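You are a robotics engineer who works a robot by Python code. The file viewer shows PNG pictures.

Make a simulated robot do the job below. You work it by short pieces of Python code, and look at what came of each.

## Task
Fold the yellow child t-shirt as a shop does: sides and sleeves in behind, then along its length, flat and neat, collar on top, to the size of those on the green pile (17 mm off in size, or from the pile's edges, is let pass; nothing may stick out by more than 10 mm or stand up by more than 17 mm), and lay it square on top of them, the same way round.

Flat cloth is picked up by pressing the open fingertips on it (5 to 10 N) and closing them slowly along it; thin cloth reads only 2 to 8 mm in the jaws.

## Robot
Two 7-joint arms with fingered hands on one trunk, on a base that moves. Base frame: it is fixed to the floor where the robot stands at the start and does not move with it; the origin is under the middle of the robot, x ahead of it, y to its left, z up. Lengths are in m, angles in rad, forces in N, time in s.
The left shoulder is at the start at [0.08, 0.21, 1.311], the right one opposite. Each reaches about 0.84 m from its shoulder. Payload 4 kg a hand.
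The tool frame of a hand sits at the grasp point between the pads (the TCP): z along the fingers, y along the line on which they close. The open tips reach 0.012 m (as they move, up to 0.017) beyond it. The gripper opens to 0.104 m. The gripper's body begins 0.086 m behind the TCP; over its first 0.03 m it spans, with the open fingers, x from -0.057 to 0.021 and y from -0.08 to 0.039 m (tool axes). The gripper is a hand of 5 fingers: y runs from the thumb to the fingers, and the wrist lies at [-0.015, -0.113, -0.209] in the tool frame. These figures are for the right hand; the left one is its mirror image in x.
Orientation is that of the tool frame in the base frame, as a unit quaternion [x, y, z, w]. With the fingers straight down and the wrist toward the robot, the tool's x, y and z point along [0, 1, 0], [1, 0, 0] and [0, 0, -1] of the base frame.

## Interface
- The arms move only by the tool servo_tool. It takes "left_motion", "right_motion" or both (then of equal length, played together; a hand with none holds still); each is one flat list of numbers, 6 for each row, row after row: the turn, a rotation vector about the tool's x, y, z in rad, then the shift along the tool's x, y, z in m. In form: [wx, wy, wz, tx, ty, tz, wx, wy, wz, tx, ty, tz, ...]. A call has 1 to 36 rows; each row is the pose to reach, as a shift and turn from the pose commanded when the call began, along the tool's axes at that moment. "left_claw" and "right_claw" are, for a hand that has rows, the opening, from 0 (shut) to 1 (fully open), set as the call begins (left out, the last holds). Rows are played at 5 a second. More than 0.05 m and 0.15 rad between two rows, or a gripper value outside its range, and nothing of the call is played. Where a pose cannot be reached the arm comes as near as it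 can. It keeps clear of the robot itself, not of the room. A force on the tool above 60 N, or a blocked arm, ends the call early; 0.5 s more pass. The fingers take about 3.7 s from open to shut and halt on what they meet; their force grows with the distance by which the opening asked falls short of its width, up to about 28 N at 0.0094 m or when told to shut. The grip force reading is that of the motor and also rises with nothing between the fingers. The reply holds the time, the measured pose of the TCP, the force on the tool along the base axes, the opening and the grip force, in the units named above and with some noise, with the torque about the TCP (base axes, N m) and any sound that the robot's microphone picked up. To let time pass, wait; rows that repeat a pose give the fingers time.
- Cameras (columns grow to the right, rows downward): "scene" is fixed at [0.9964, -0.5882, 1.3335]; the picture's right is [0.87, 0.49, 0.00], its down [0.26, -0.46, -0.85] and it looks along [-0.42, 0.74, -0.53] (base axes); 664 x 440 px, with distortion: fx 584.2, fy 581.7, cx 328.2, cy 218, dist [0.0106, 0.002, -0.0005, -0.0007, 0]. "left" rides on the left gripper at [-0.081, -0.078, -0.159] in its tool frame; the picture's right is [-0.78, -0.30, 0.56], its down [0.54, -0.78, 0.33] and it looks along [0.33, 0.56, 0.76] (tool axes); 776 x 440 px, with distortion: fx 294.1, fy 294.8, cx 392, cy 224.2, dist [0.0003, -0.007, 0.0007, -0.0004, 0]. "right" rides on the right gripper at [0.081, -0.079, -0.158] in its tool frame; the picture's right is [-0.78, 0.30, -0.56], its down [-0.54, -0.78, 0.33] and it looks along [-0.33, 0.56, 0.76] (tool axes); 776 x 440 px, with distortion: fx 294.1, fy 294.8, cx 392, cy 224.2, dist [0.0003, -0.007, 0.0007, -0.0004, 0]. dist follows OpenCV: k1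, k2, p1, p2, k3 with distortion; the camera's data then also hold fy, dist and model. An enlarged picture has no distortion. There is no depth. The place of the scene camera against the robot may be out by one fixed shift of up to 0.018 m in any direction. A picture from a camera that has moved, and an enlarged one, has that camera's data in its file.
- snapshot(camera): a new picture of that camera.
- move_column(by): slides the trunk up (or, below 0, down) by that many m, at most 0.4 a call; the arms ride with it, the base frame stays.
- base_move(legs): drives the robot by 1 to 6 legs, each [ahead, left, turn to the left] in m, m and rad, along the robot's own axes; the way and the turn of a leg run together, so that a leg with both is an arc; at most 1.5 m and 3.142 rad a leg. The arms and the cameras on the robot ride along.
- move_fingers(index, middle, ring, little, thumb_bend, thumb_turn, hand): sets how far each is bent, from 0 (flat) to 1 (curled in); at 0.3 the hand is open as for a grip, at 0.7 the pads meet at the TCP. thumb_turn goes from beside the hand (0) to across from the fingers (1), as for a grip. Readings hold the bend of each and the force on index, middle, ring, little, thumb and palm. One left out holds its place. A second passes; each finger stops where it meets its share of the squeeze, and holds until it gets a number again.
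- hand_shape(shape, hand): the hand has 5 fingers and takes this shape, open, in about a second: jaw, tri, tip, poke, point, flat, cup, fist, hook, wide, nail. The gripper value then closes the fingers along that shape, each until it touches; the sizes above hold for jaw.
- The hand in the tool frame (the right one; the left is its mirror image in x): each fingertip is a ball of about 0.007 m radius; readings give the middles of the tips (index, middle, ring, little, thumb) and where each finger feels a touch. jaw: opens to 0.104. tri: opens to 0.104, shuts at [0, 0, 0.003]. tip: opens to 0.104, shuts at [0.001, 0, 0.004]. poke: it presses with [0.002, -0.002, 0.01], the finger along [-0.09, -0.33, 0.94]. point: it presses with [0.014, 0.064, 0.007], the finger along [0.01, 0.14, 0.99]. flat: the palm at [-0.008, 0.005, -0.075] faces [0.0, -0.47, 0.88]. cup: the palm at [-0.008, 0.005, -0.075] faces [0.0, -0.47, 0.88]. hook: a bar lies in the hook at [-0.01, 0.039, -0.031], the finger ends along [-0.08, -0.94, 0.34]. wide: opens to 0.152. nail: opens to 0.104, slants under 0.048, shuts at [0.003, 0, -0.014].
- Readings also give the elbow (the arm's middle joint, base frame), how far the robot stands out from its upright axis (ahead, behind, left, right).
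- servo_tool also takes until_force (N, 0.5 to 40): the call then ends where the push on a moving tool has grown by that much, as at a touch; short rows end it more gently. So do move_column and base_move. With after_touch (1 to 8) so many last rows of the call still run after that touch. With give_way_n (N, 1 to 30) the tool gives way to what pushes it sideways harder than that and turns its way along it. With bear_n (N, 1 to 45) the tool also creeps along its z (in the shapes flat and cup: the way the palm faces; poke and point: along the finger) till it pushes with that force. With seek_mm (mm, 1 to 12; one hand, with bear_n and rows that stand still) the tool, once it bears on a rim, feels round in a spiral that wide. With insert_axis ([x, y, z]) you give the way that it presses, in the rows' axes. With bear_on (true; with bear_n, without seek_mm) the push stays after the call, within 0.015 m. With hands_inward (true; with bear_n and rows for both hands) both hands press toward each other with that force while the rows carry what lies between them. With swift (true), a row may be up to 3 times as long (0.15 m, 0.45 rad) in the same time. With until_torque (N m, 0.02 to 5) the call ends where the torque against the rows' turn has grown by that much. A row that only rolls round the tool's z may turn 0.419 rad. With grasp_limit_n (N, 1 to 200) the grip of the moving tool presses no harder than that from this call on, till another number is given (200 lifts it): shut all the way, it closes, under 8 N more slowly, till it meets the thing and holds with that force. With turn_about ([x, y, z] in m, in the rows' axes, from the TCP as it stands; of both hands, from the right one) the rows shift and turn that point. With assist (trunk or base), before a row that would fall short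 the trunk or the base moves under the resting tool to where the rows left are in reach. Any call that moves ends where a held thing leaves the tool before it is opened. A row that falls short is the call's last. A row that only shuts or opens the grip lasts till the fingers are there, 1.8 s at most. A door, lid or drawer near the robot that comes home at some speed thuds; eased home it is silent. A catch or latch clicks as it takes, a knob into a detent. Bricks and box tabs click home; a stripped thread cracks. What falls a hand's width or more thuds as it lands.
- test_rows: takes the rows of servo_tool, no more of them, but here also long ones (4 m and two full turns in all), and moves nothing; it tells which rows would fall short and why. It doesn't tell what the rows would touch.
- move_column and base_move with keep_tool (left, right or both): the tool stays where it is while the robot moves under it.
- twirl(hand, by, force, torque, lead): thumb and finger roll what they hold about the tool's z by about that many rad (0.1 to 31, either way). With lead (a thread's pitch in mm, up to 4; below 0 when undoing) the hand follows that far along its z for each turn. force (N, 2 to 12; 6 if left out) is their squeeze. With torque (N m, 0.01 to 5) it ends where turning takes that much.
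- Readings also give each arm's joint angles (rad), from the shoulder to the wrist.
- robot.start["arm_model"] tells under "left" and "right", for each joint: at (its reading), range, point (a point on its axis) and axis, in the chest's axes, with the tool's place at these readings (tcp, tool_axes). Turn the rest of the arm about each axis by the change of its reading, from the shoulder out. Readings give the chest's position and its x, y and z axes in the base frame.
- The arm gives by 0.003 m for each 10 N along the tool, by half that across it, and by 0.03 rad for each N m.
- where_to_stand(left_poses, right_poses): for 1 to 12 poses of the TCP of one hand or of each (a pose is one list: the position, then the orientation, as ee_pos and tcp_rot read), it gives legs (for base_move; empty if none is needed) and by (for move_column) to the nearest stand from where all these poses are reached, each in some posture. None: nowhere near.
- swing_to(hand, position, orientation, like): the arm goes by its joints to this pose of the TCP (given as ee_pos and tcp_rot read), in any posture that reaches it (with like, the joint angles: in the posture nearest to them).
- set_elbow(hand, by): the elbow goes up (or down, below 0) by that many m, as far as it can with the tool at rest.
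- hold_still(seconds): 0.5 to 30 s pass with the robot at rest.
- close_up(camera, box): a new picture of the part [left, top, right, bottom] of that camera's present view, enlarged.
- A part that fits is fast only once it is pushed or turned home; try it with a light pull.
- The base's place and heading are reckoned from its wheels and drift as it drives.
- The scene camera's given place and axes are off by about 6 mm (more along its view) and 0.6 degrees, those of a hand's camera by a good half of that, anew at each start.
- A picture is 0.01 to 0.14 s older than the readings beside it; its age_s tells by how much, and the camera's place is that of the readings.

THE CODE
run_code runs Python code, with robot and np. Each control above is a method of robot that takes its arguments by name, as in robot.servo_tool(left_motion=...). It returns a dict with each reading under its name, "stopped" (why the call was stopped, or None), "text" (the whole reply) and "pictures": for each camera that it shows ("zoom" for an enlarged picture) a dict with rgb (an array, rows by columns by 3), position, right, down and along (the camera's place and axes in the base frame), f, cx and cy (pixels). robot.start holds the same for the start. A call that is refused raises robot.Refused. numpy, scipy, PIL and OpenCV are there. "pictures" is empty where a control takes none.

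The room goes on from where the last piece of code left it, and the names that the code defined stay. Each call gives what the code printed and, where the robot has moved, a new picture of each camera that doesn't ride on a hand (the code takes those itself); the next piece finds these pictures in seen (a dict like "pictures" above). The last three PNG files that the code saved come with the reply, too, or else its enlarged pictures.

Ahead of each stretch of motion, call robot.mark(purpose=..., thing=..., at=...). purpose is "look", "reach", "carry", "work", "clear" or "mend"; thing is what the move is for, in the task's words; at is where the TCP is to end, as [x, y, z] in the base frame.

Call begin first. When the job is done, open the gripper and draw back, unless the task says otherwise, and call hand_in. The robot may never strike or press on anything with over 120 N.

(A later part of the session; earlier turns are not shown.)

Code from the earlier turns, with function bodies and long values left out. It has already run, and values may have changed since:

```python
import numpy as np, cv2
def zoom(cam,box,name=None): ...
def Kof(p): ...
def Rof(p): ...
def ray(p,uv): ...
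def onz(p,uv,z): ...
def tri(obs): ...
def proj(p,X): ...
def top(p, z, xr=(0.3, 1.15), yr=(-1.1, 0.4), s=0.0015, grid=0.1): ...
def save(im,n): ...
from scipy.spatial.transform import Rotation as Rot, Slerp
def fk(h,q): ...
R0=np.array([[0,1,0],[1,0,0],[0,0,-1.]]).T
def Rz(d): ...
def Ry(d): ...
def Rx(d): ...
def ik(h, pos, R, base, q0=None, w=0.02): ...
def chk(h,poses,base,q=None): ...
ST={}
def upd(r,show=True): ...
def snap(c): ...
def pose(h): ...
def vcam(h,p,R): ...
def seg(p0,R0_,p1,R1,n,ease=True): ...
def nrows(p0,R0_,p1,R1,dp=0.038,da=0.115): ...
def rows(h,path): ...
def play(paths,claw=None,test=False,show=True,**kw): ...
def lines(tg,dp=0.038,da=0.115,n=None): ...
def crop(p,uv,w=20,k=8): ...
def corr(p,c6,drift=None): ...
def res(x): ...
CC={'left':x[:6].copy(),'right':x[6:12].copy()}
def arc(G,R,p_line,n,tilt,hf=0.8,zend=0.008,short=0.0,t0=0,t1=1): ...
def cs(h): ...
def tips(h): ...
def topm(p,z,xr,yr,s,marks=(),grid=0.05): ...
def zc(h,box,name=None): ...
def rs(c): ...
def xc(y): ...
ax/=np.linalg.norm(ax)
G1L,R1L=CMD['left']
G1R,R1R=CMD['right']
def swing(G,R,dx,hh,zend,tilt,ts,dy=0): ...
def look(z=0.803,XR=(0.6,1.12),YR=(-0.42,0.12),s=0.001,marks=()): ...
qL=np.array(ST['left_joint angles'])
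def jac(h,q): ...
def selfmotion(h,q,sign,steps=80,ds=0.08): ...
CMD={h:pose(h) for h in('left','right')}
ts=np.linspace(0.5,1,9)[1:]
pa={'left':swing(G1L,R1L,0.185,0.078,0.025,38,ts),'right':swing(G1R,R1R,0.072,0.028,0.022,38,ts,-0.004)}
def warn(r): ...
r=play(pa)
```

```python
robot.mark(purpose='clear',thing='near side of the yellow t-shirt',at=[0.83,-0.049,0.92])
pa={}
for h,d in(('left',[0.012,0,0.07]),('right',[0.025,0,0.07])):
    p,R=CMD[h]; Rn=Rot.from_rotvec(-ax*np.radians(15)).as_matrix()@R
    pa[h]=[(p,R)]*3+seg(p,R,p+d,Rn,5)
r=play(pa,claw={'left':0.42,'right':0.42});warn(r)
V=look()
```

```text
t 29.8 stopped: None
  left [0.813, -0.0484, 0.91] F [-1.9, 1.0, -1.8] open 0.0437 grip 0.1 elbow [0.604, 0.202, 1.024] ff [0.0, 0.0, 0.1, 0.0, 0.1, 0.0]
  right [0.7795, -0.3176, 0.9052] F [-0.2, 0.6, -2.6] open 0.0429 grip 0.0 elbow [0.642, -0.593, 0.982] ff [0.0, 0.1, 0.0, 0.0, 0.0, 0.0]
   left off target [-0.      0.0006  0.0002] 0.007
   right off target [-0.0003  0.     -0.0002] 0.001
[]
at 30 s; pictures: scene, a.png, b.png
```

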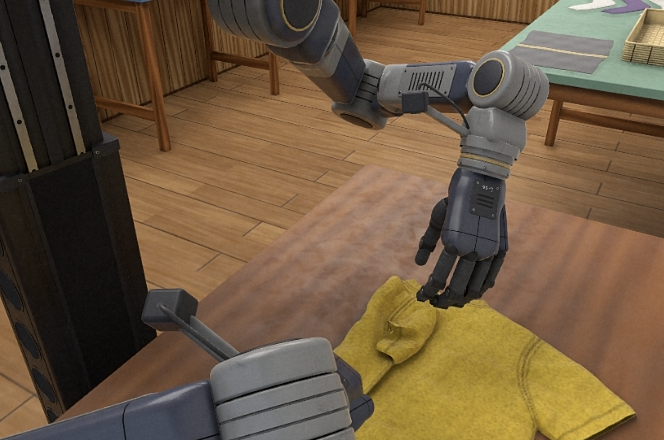

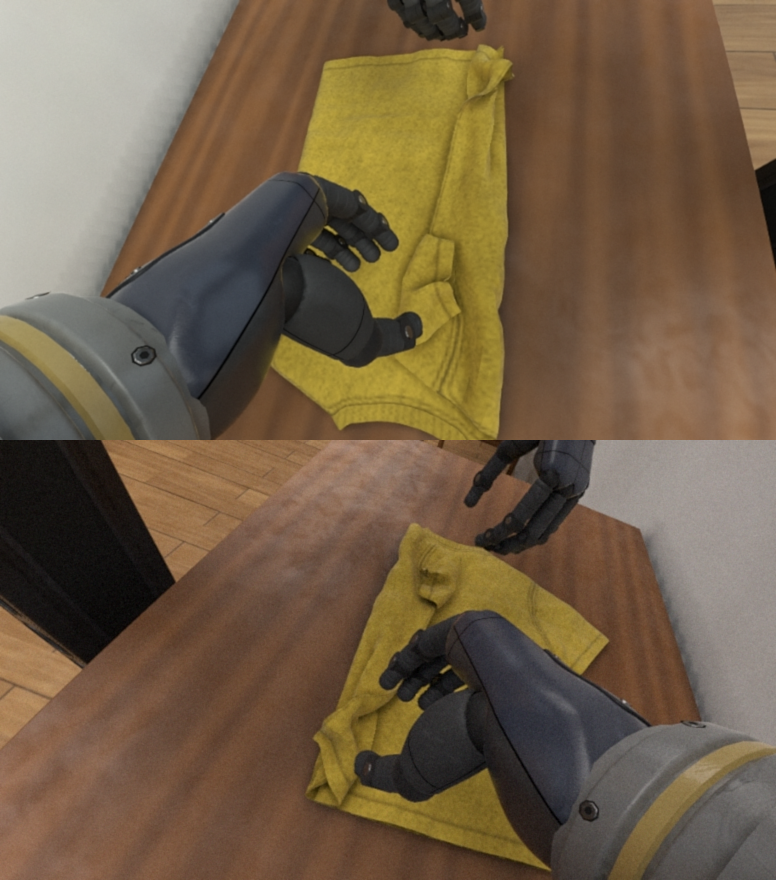

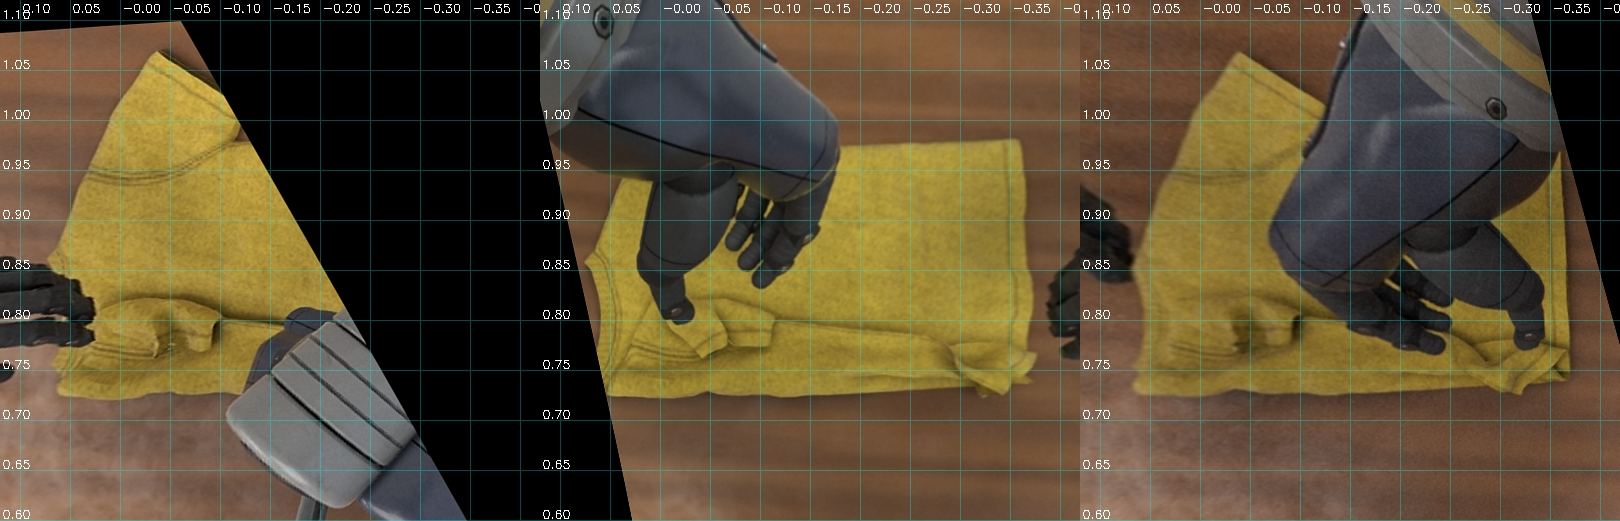

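```python
a=zc('left',[420,20,560,130]);b=zc('right',[280,240,440,390]);c=zc('left',[370,210,540,400]);d=zc('right',[360,65,500,185])
save(np.vstack([np.hstack([a['rgb'],b['rgb']]),np.hstack([c['rgb'],d['rgb']])]),'a.png')
zoom('scene',[320,260,480,400],'b.png')
```

```text
at 30 s; pictures: a.png, b.png
```

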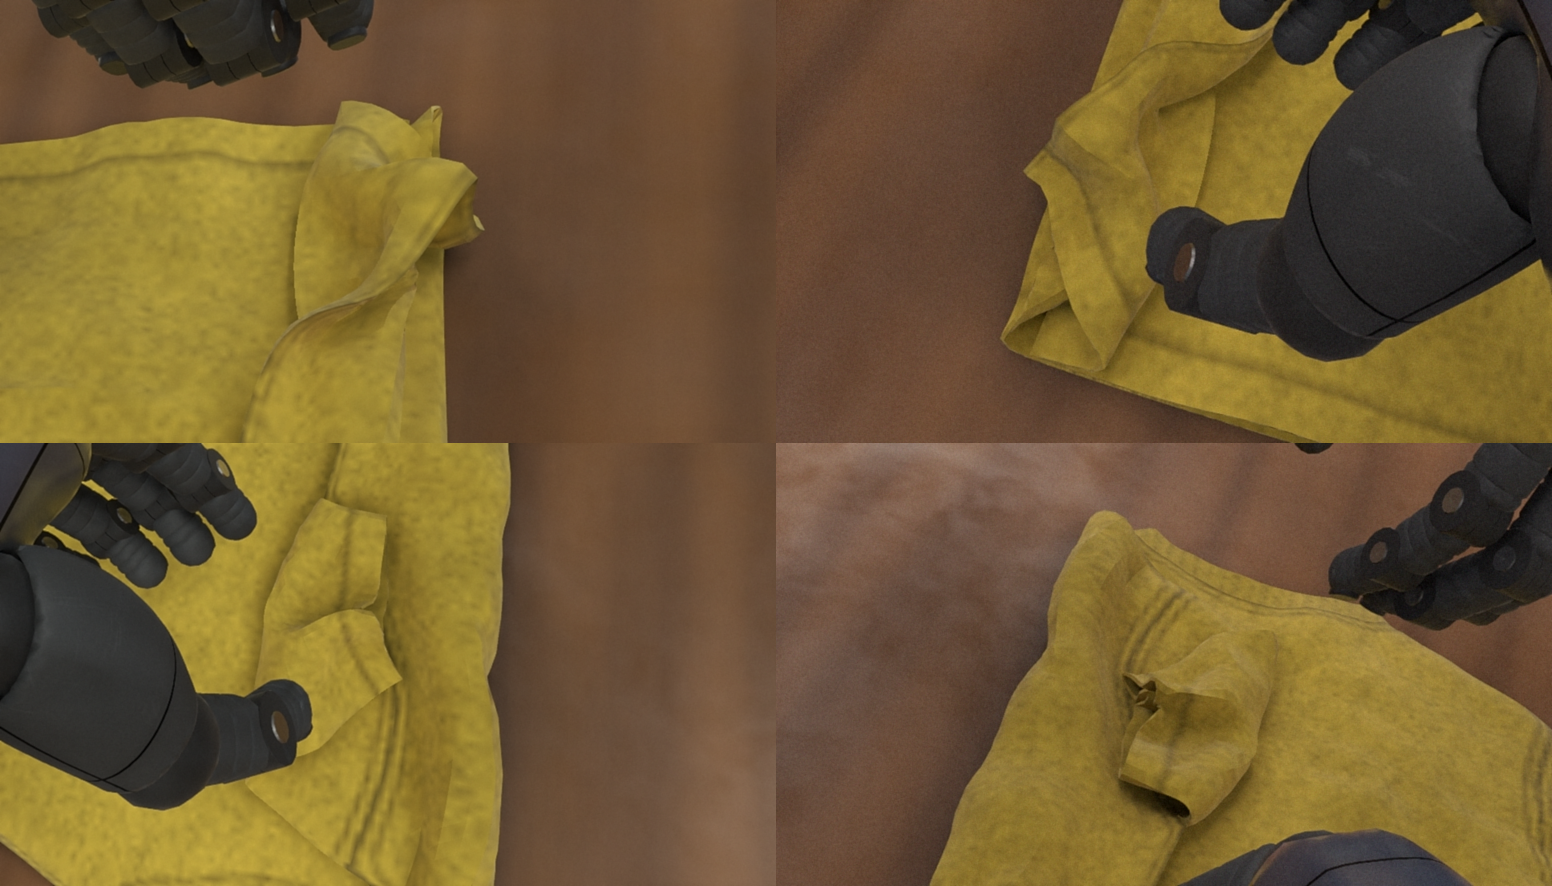

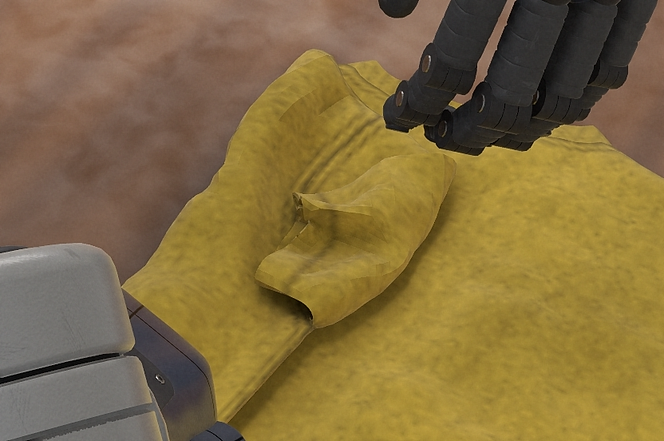

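```python
sz=corr(zoom('scene',[320,260,480,400]),CC['scene'])
F={'hem tip':[(a,(483,228)),(b,(251,170))],'ridge end':[(a,(476,178)),(b,(281,121))],'zcrease':[(a,(343,101)),(b,(325,370))],'fold':[(a,(437,107)),(b,(228,340))],
'cuff top':[(c,(401,237)),(d,(348,233)),(sz,(295,195))],
'cuff low':[(c,(386,76)),(d,(343,333)),(sz,(256,277))],
'cuff low crease':[(c,(324,56)),(d,(414,376)),(sz,(312,327))],
'cuff mid':[(c,(378,172)),(d,(378,242)),(sz,(305,207))]}
for k,o in F.items(): print(k,tri(o))
save(np.hstack([topm(b,0.82,(0.70,0.82),(-0.39,-0.25),0.00025,grid=0.02),topm(a,0.82,(0.70,0.82),(-0.39,-0.25),0.00025,grid=0.02)]),'a.png')
save(np.hstack([topm(p,0.822,(0.71,0.85),(-0.12,0.04),0.0003,grid=0.02) for p in (c,d,sz)]),'b.png')
```

```text
hem tip (array([ 0.7248, -0.3201,  0.8038]), [0.0021, 0.0021])
ridge end (array([ 0.7309, -0.3107,  0.8308]), [0.0018, 0.0018])
zcrease (array([ 0.7686, -0.3676,  0.8094]), [0.0019, 0.0019])
fold (array([ 0.7396, -0.3681,  0.8049]), [0.0017, 0.0017])
cuff top (array([ 0.7643, -0.0401,  0.8057]), [0.0026, 0.001, 0.0017])
cuff low (array([ 0.7756, -0.1032,  0.8155]), [0.0022, 0.0012, 0.0023])
cuff low crease (array([ 0.8039, -0.1105,  0.8117]), [0.0032, 0.0017, 0.0022])
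cuff mid (array([ 0.7765, -0.0617,  0.8226]), [0.0038, 0.0008, 0.0032])
at 30 s; pictures: a.png, b.png
```

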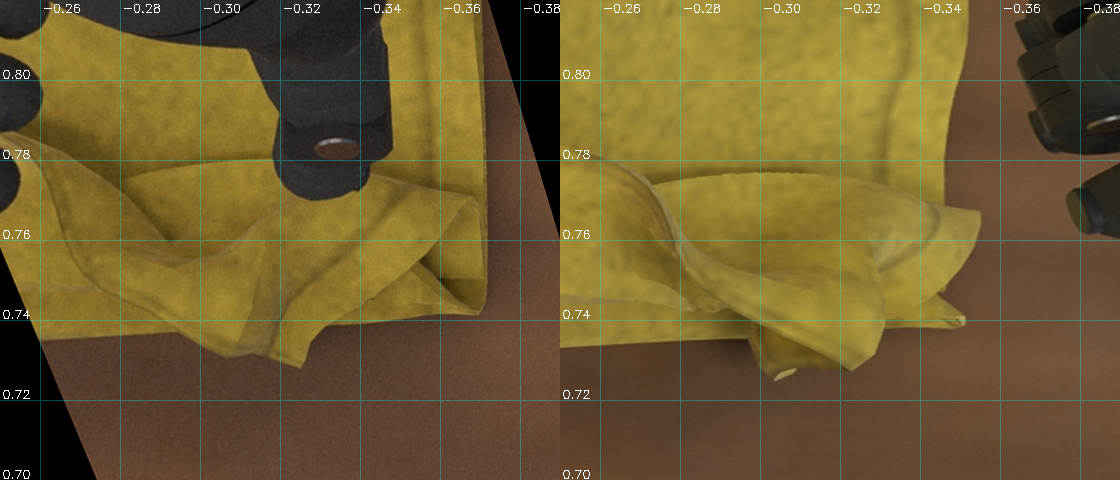

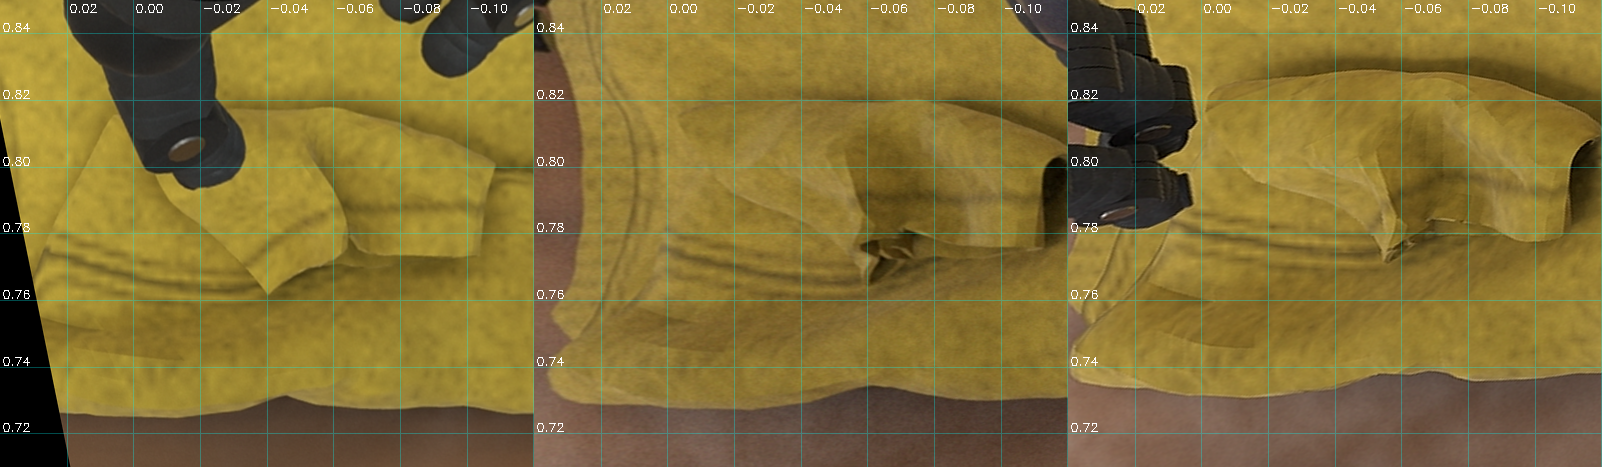

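```python
preL=(np.array([0.752,-0.068,0.838]),Ry(-20)@Rz(-78)@R0)
preR=(np.array([0.703,-0.320,0.838]),Ry(-40)@Rz(85)@R0)
pa=lines({'left':preL,'right':preR})
pa['left']+=seg(*preL,[0.76,-0.068,0.822],preL[1],2)+seg([0.76,-0.068,0.822],preL[1],[0.89,-0.068,0.822],Ry(0)@Rz(-78)@R0,12)
pa['right']+=seg(*preR,[0.73,-0.32,0.815],preR[1],2)+seg([0.73,-0.32,0.815],preR[1],[0.825,-0.36,0.825],Ry(40)@Rz(85)@R0,12)
print(len(pa['left']))
r=play(pa,test=True)
base=(0.4707,-0.2251,-10.2,1.211)
chk('left',[preL,pa['left'][-1]],base,np.array(ST['left_joint angles']));chk('right',[preR,pa['right'][-1]],base,np.array(ST['right_joint angles']))
```

```text
24
right hand would fall short: row 9, 10, 11, 12, 13 (row 9: joint 3 at its end (1 is at the shoulder); short by 0.011 m and 0.122 rad; another posture of the arm reaches the last pose; with assist the robot looks for a place from which the rows are in reach)
left fingertips at the last pose, as now bent (base frame): [[0.89, -0.099, 0.817], [0.906, -0.095, 0.817], [0.922, -0.092, 0.821], [0.937, -0.09, 0.833], [0.883, -0.04, 0.818]]
right fingertips at the last pose, as now bent (base frame): [[0.82, -0.33, 0.824], [0.833, -0.332, 0.813], [0.849, -0.333, 0.805], [0.868, -0.333, 0.805], [0.822, -0.39, 0.825]]
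left [ 0.752 -0.068  0.838] err 0.000 0.000 q [-0.08 -0.75  0.52  2.28  1.07 -1.27 -1.71] elbow [0.37 0.02 1.  ]
left [ 0.89  -0.068  0.822] err 0.000 0.000 q [ 1.08  0.21 -0.74  1.75  0.81 -1.79 -1.3 ] elbow [0.6  0.01 0.91]
right [ 0.703 -0.32   0.838] err 0.022 0.132 q [ 1.26  1.07 -2.56  2.29  0.05 -0.56 -0.19] elbow [ 0.53 -0.72  1.08]
right [ 0.825 -0.36   0.825] err 0.000 0.000 q [ 0.46  1.   -1.53  1.    1.9  -1.58 -0.93] elbow [ 0.7  -0.61  1.05]
at 30 s; pictures: scene
```

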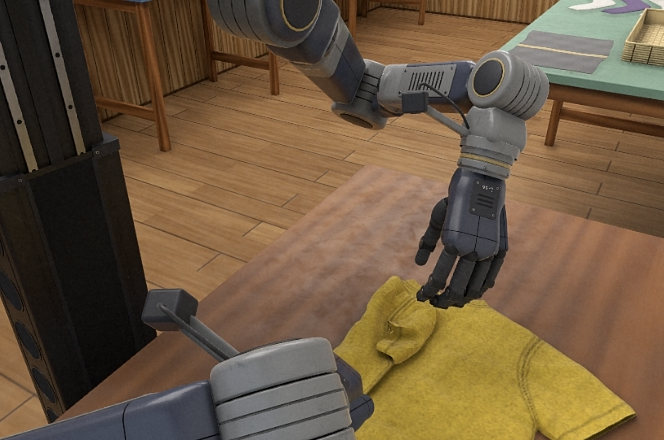

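```python
for tl_,yw in[(-30,85),(-28,90),(-25,85)]:
    preR=(np.array([0.710,-0.320,0.838]),Ry(tl_)@Rz(yw)@R0)
    pa=lines({'right':preR})
    pa['right']+=seg(*preR,[0.732,-0.32,0.813],preR[1],2)+seg([0.732,-0.32,0.813],preR[1],[0.825,-0.36,0.825],Ry(40)@Rz(85)@R0,12)
    print(tl_,yw,robot.test_rows(right_motion=rows('right',pa['right']))['text'].split('\n')[0])
```

```text
-30 85 right hand would fall short: row 9, 10 (row 9: joint 3 at its end (1 is at the shoulder); short by 0.005 m and 0.052 rad; another posture of the arm reaches the last pose; with assist the robot looks for a place from which the rows are in reach)
-28 90 every row is in reach
-25 85 every row is in reach
at 30 s; pictures: scene
```

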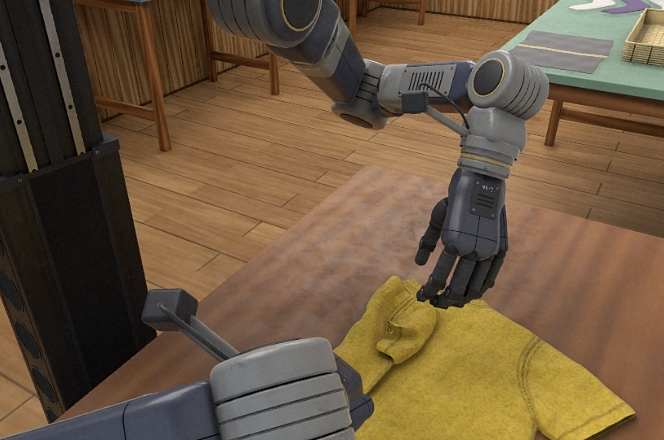

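```python
robot.mark(purpose='mend',thing='curled cuff and hem corner of the yellow t-shirt',at=list(preL[0]))
for h in('left','right'): r=upd(robot.hand_shape(shape='tip',hand=h),False)
print(ST['left_fingertips'],ST['right_fingertips'],ST['left_bend'])
CMD={h:pose(h) for h in('left','right')}
preR=(np.array([0.710,-0.320,0.842]),Ry(-26)@Rz(88)@R0)
preL=(np.array([0.750,-0.068,0.845]),Ry(-20)@Rz(-78)@R0)
r=play(lines({'left':preL,'right':preR},n=11),claw={'left':0.24,'right':0.16});warn(r)
print(ST['left_fingertips'],ST['right_fingertips'],ST['left_joint angles'],ST['right_joint angles'])
b2=zc('right',[280,200,480,380]);c2=zc('left',[300,200,500,380])
save(np.vstack([b2['rgb'],c2['rgb']]),'a.png')
print(tips('left'),tips('right'))
```

```text
[[-0.0001, 0.0558, 0.003], [0.0094, -0.0039, -0.0483], [0.0253, -0.0078, -0.0551], [0.0362, -0.0088, -0.0611], [-0.0002, -0.0601, 0.0014]] [[0.0002, 0.0579, 0.0025], [-0.0086, -0.0041, -0.0454], [-0.0249, -0.0065, -0.0525], [-0.0356, -0.0078, -0.0574], [-0.0005, -0.0585, 0.002]] [0.32, 0.93, 0.95, 0.96, 0.34, 0.97]
t 35.2 stopped: None
  left [0.7489, -0.0687, 0.8451] F [-1.1, 0.8, 2.5] open 0.0254 grip 0.1 elbow [0.377, 0.115, 1.057] ff [0.0, 0.0, 0.0, 0.1, 0.0, 0.0]
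  right [0.7096, -0.3205, 0.8419] F [1.0, -0.3, 2.0] open 0.0148 grip 0.1 elbow [0.436, -0.665, 1.02] ff [0.0, 0.0, 0.0, 0.0, 0.0, 0.0]
   left off target [-0.0011 -0.0007  0.0001] 0.01
   right off target [-0.0004 -0.0005 -0.0001] 0.007
[]
[[-0.0002, 0.0192, 0.004], [0.0094, -0.0039, -0.0483], [0.0253, -0.0078, -0.0551], [0.0368, -0.0073, -0.0628], [0.0003, -0.0208, 0.0034]] [[-0.0002, 0.0157, 0.0039], [-0.0087, -0.0031, -0.0475], [-0.0251, -0.0064, -0.0539], [-0.0356, -0.0078, -0.0605], [-0.0003, -0.0164, 0.0033]] [-0.478, -0.979, 0.632, 2.311, 1.175, -0.949, -1.522] [1.689, 0.826, -2.559, 2.295, 0.585, -0.798, -0.906]
[[ 0.754  -0.0875  0.8427]
 [ 0.7405 -0.0628  0.8934]
 [ 0.752  -0.0556  0.9047]
 [ 0.7601 -0.0536  0.9158]
 [ 0.7461 -0.0483  0.8405]] [[ 0.712  -0.3048  0.8387]
 [ 0.6968 -0.3238  0.8884]
 [ 0.7086 -0.3277  0.9013]
 [ 0.7152 -0.3295  0.9117]
 [ 0.7107 -0.3369  0.8388]]
at 35 s; pictures: scene, a.png
```

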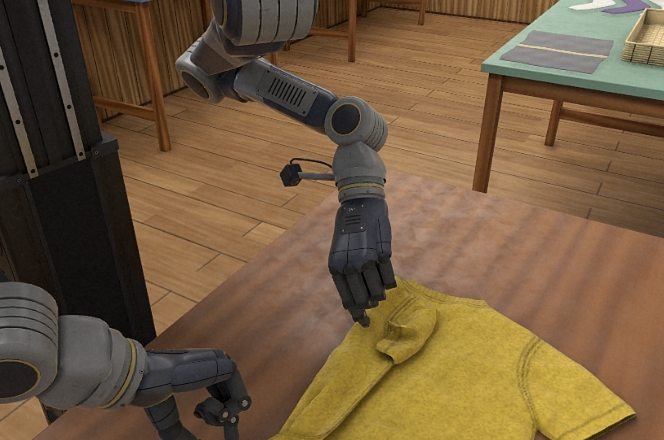

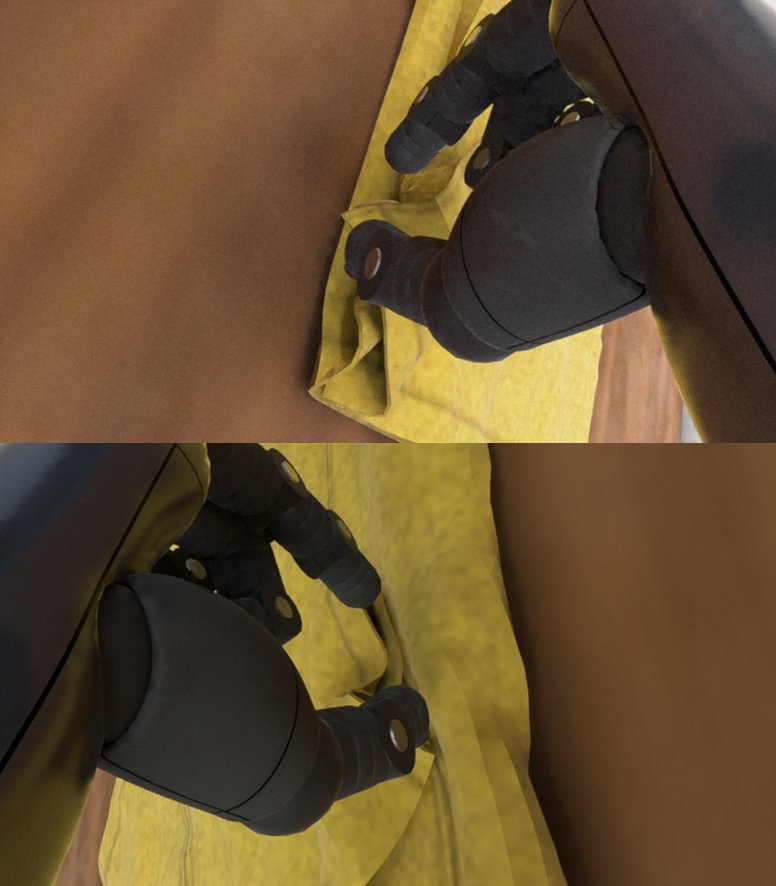

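```python
b3=zc('right',[325,255,395,375]);a3=zc('left',[330,0,480,110])
save(np.vstack([b3['rgb'],a3['rgb']]),'a.png')
print(tri([(b,(251,170)),(b2,(342,215))]),tri([(b,(251,170)),(b2,(342,215)),(a,(476,178))]))
print(tri([(b,(228,340)),(b2,(309,392))]),tri([(b,(325,370)),(b2,(389,415))]))
for X in [(0.7248,-0.3201,0.8038),(0.7309,-0.3107,0.8308)]: print(proj(b2,X),proj(b3,X),proj(a3,X))
```

```text
(array([ 0.7274, -0.3211,  0.8079]), [0.0002, 0.0002]) (array([ 0.7263, -0.3241,  0.8139]), [0.0023, 0.0039, 0.0035])
(array([ 0.7415, -0.369 ,  0.8068]), [0.0006, 0.0006]) (array([ 0.7703, -0.3673,  0.8162]), [0.001, 0.001])
[[327.9246 208.0512]] [[371.7633 109.5318]] [[381.8453 204.5904]]
[[418.1784 192.219 ]] [[507.2687  85.7617]] [[290.7601 190.9402]]
at 35 s; pictures: a.png
```

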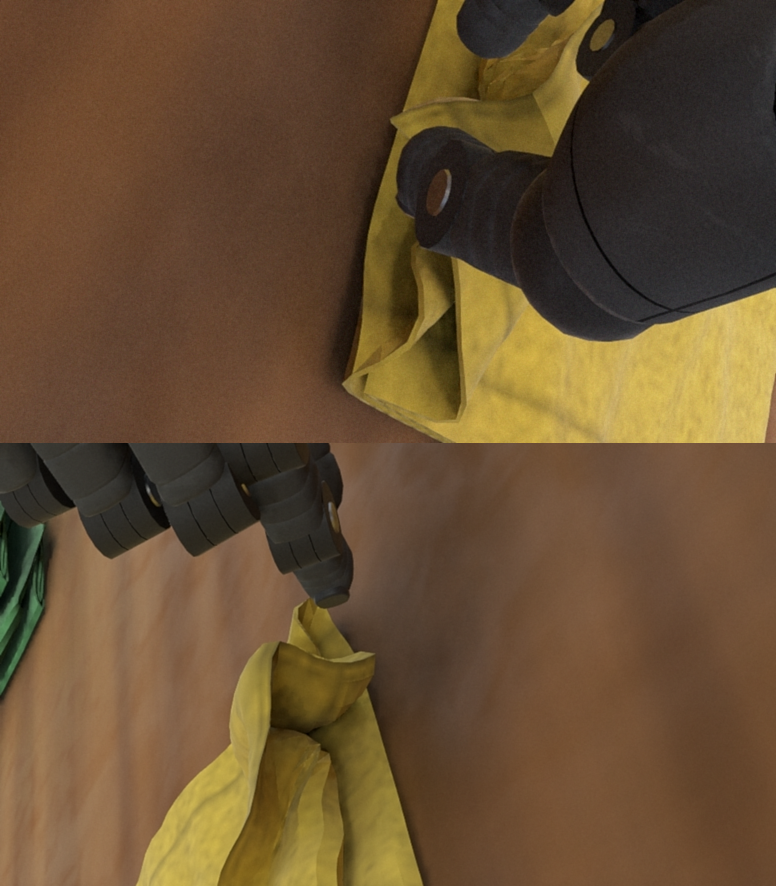

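```python
print('tip',tri([(b,(251,170)),(b2,(342,215)),(b3,(391,120)),(a3,(375,211)),(a,(483,228))]))
print('peak',tri([(b,(281,121)),(b3,(533,92)),(a3,(277,200)),(a,(476,178))]))
print('wall foot',tri([(a3,(320,286)),(a,(445,250))]))
save(np.hstack([topm(p,0.818,(0.70,0.80),(-0.38,-0.26),0.00022,grid=0.02) for p in (b,b3,a3)]),'a.png')
```

```text
tip (array([ 0.7266, -0.32  ,  0.8061]), [0.001, 0.0021, 0.0018, 0.0016, 0.0039])
peak (array([ 0.7326, -0.31  ,  0.8335]), [0.0017, 0.0022, 0.0017, 0.0035])
wall foot (array([ 0.7369, -0.2924,  0.8207]), [0.0029, 0.0029])
at 35 s; pictures: a.png
```

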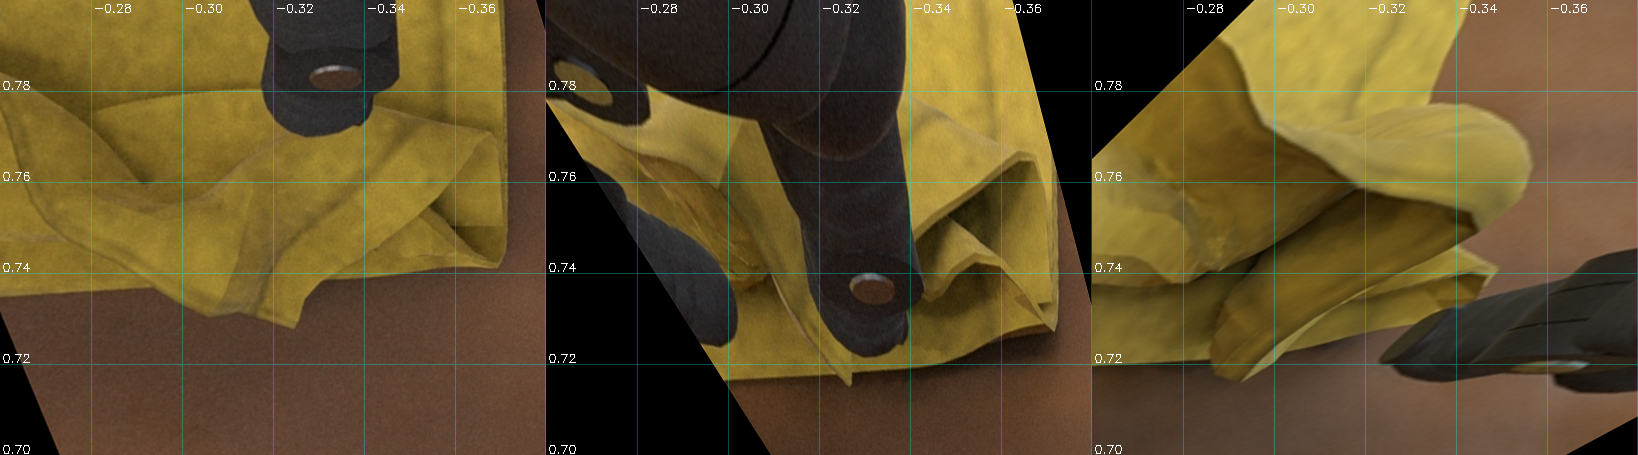

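```python
robot.mark(purpose='mend',thing='hem corner of the yellow t-shirt',at=[0.7305,-0.319,0.819])
RLs,RRs=preL[1],preR[1]
pa={'right':[(np.array(p),RRs) for p in[(0.712,-0.3195,0.833),(0.716,-0.319,0.824),(0.724,-0.319,0.820),(0.731,-0.319,0.819)]],
    'left':[(np.array(p),RLs) for p in[(0.751,-0.068,0.838),(0.754,-0.068,0.830),(0.758,-0.068,0.825),(0.762,-0.068,0.8225)]]}
r=play(pa);warn(r)
b3=zc('right',[310,240,440,360]);a3=zc('left',[350,10,480,120]);c3=zc('left',[330,220,480,360]);d3=zc('right',[330,0,470,110])
save(np.vstack([np.hstack([b3['rgb'],a3['rgb']]),np.hstack([c3['rgb'],d3['rgb']])]),'a.png')
```

```text
t 37.3 stopped: None
  left [0.7627, -0.0678, 0.8227] F [-0.8, -0.7, 2.4] open 0.0238 grip 0.1 elbow [0.392, 0.117, 1.04] ff [0.1, 0.0, 0.1, 0.0, 0.0, 0.0]
  right [0.7319, -0.3184, 0.8191] F [-0.9, 0.1, 1.5] open 0.0148 grip 0.0 elbow [0.472, -0.675, 1.021] ff [0.1, 0.0, 0.0, 0.1, 0.0, 0.0]
   right off target [0.0009 0.0006 0.0001] 0.009
   left off target [0.0007 0.0002 0.0002] 0.01
[]
at 37 s; pictures: scene, a.png
```

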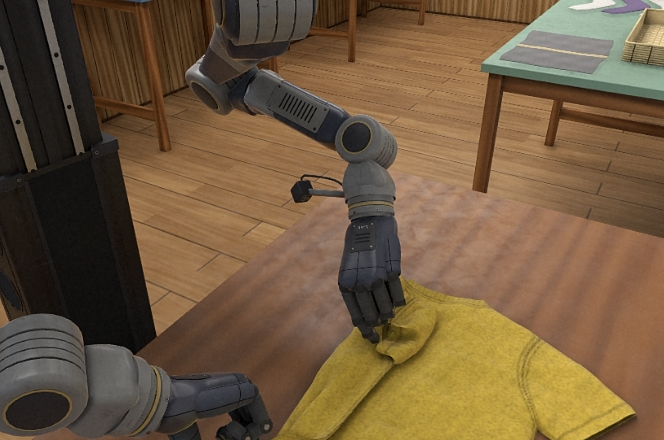

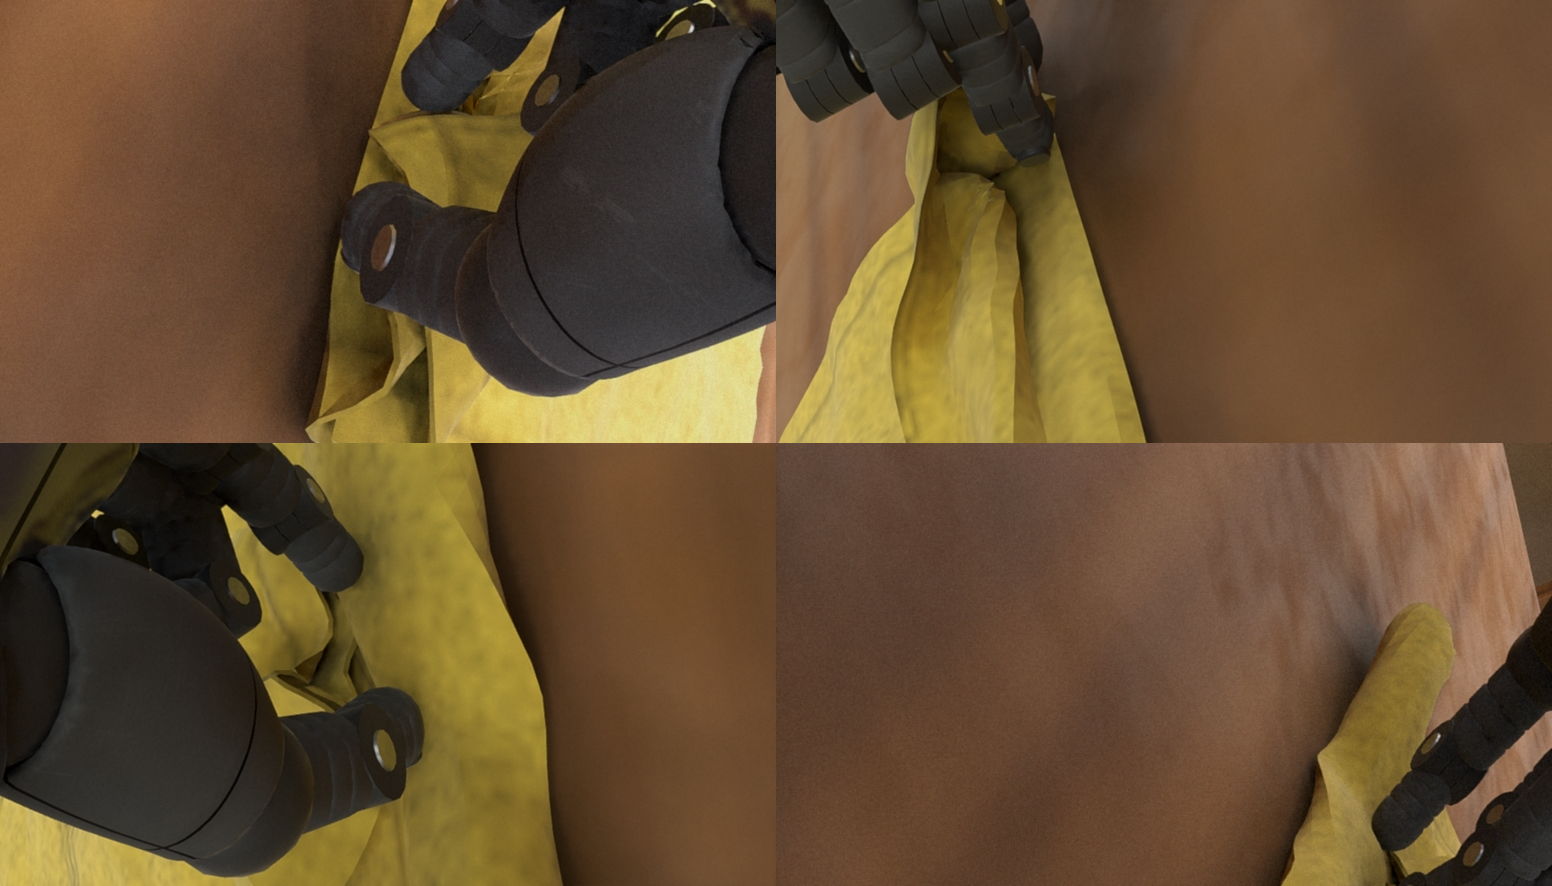

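```python
pR,RRm=CMD['right'];pL,RLm=CMD['left']
pa={'right':[(pR+[0.0005,0.002,0],RRm)]*5,'left':seg(pL,RLm,[0.805,-0.068,0.8215],RLm,5,ease=False)}
r=play(pa,claw={'right':0});warn(r)
print(ST['right_fingertips'])
b3=zc('right',[310,240,440,360]);c3=zc('left',[300,190,500,390])
save(np.vstack([b3['rgb'],c3['rgb']]),'a.png')
zoom('scene',[320,260,480,400],'b.png')
```

```text
t 38.7 stopped: None
  left [0.8049, -0.068, 0.8218] F [-2.2, -0.5, 1.1] open 0.0238 grip 0.0 elbow [0.433, 0.116, 1.001] ff [0.0, 0.0, 0.0, 0.0, 0.0, 0.1]
  right [0.7326, -0.3166, 0.8192] F [-1.4, -1.7, 1.0] open 0.0 grip 28.0 elbow [0.473, -0.673, 1.019] ff [0.0, 0.0, 0.0, 0.0, 0.1, 0.0]
   right off target [ 0.0002 -0.0002  0.0001] 0.0
   left off target [-0.0001  0.      0.0003] 0.0
[]
[[0.0036, 0.002, 0.0037], [-0.0092, -0.0044, -0.0485], [-0.0254, -0.0069, -0.0563], [-0.0361, -0.0076, -0.0621], [-0.0014, -0.0049, 0.0037]]
at 41 s; pictures: scene, a.png, b.png
```

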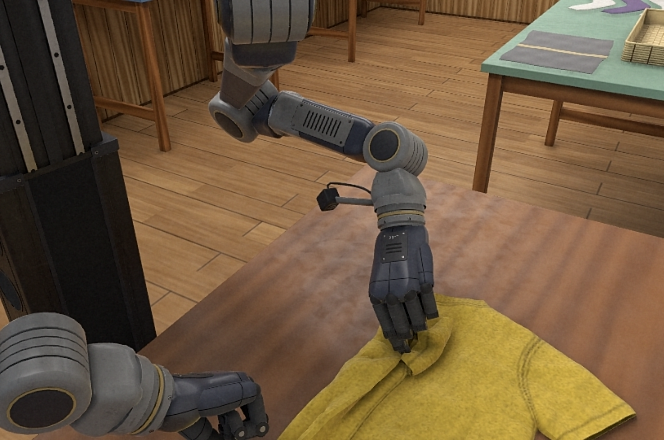

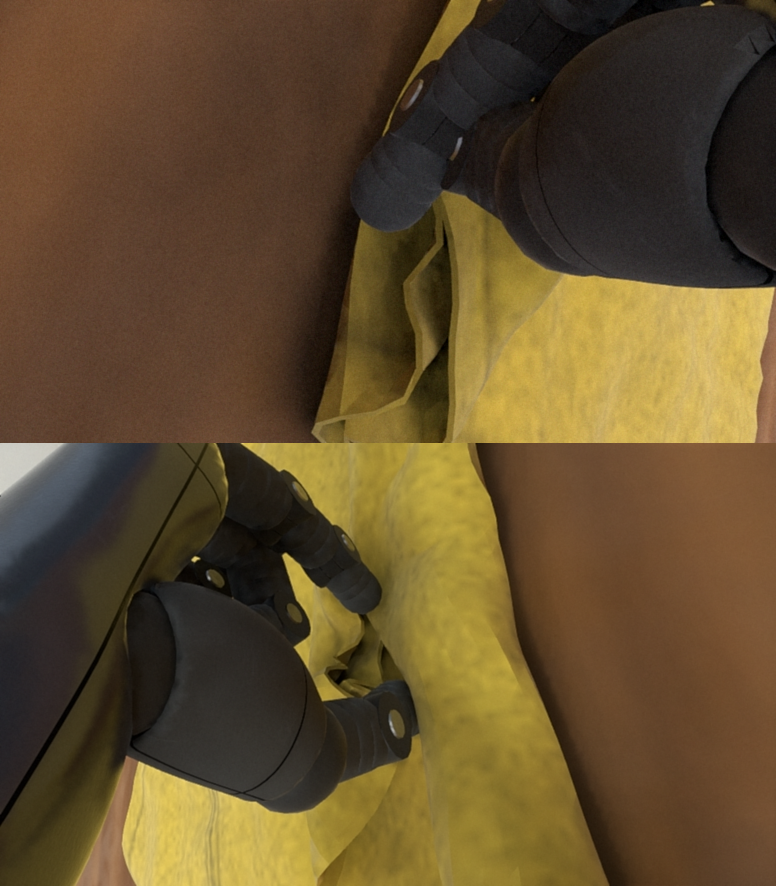

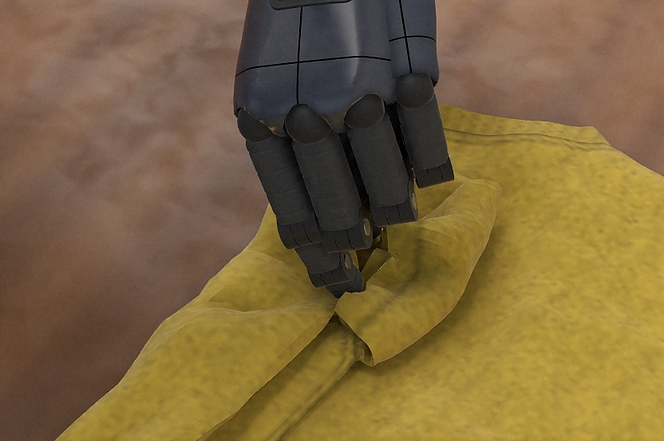

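```python
V=look(z=0.807)
a3=zc('left',[340,0,520,130]);d3=zc('right',[340,0,520,130])
save(np.vstack([a3['rgb'],d3['rgb']]),'c.png')
```

```text
at 47 s; pictures: a.png, b.png, c.png
```

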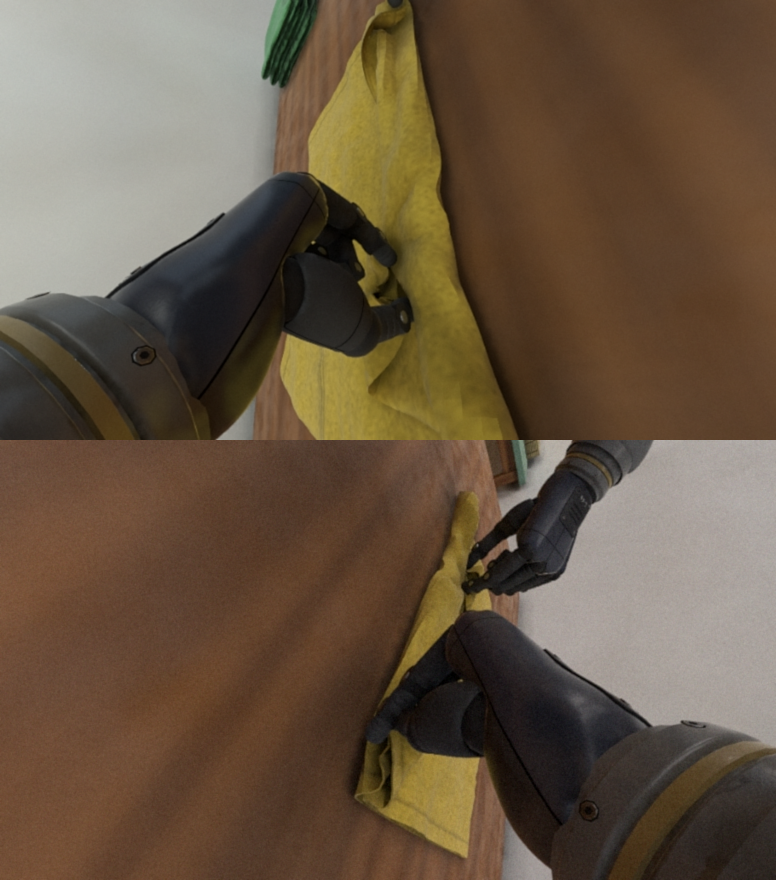

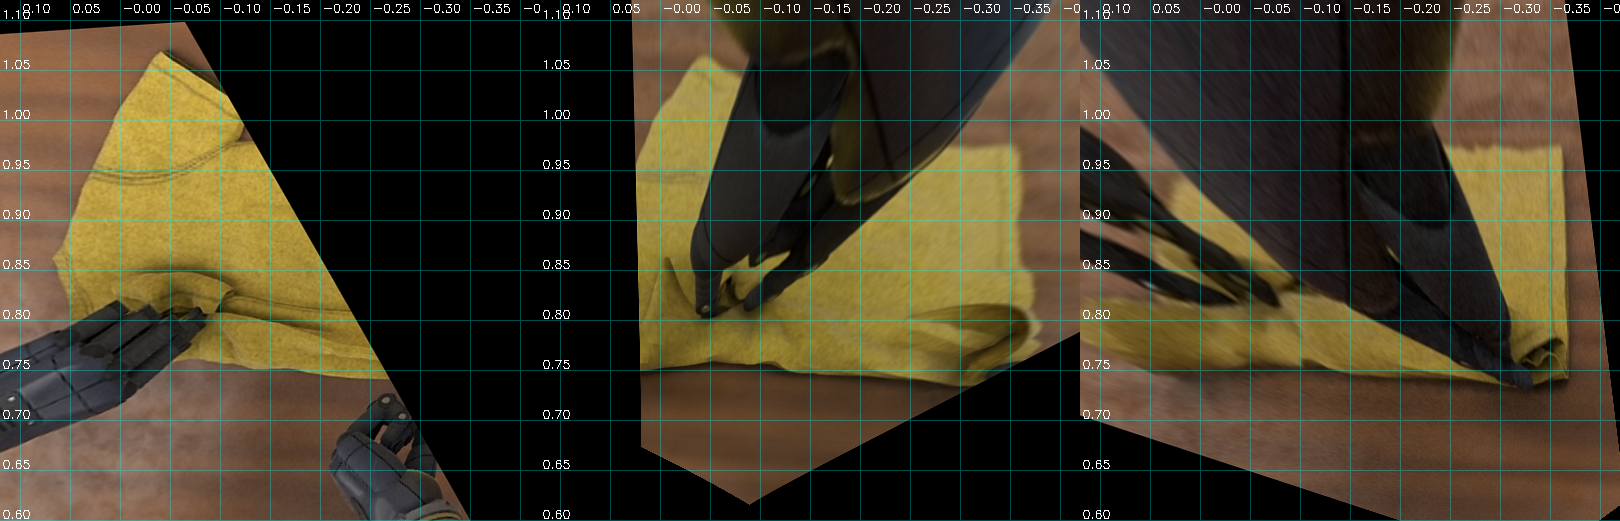

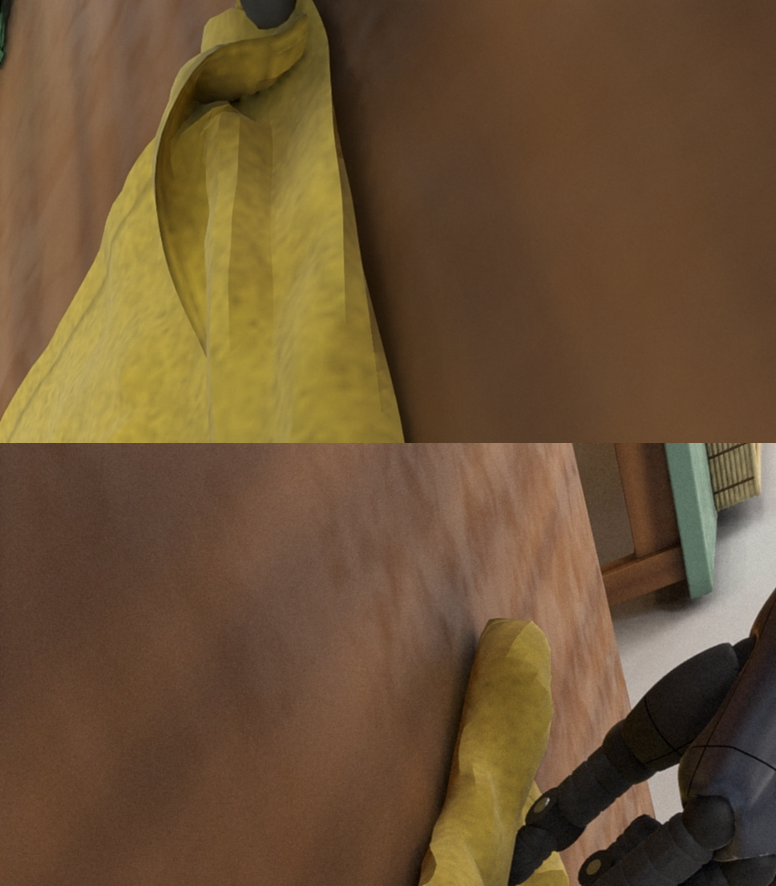

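```python
robot.mark(purpose='mend',thing='near flap of the yellow t-shirt',at=[0.752,-0.068,0.8215])
pR,RRm=CMD['right'];pL,RLm=CMD['left']
pa={'right':[(pR,RRm)]*2+seg(pR,RRm,[0.715,-0.318,0.85],Ry(-20)@Rz(88)@R0,4),'left':seg(pL,RLm,[0.752,-0.068,0.8215],RLm,6)}
r=play(pa,claw={'right':0.25});warn(r)
print(ST['right_fingertips'])
V=look(z=0.807)
zoom('scene',[300,250,480,400],'c.png')
```

```text
t 49.3 stopped: None
  left [0.7519, -0.0685, 0.8213] F [-0.1, 0.3, 2.3] open 0.0238 grip 0.1 elbow [0.382, 0.115, 1.05] ff [0.1, 0.1, 0.0, 0.1, 0.0, 0.0]
  right [0.7151, -0.3178, 0.8506] F [0.9, 0.5, -1.5] open 0.0257 grip 0.0 elbow [0.483, -0.68, 1.025] ff [0.1, 0.1, 0.0, 0.0, 0.1, 0.1]
   right off target [0.0001 0.0002 0.0006] 0.009
   left off target [-0.0001 -0.0005 -0.0002] 0.0
[]
[[-0.0005, 0.0195, 0.0042], [-0.0095, -0.0046, -0.0467], [-0.0249, -0.0073, -0.0553], [-0.0368, -0.0082, -0.0625], [0.0004, -0.0213, 0.0028]]
at 49 s; pictures: scene, a.png, b.png, c.png
```

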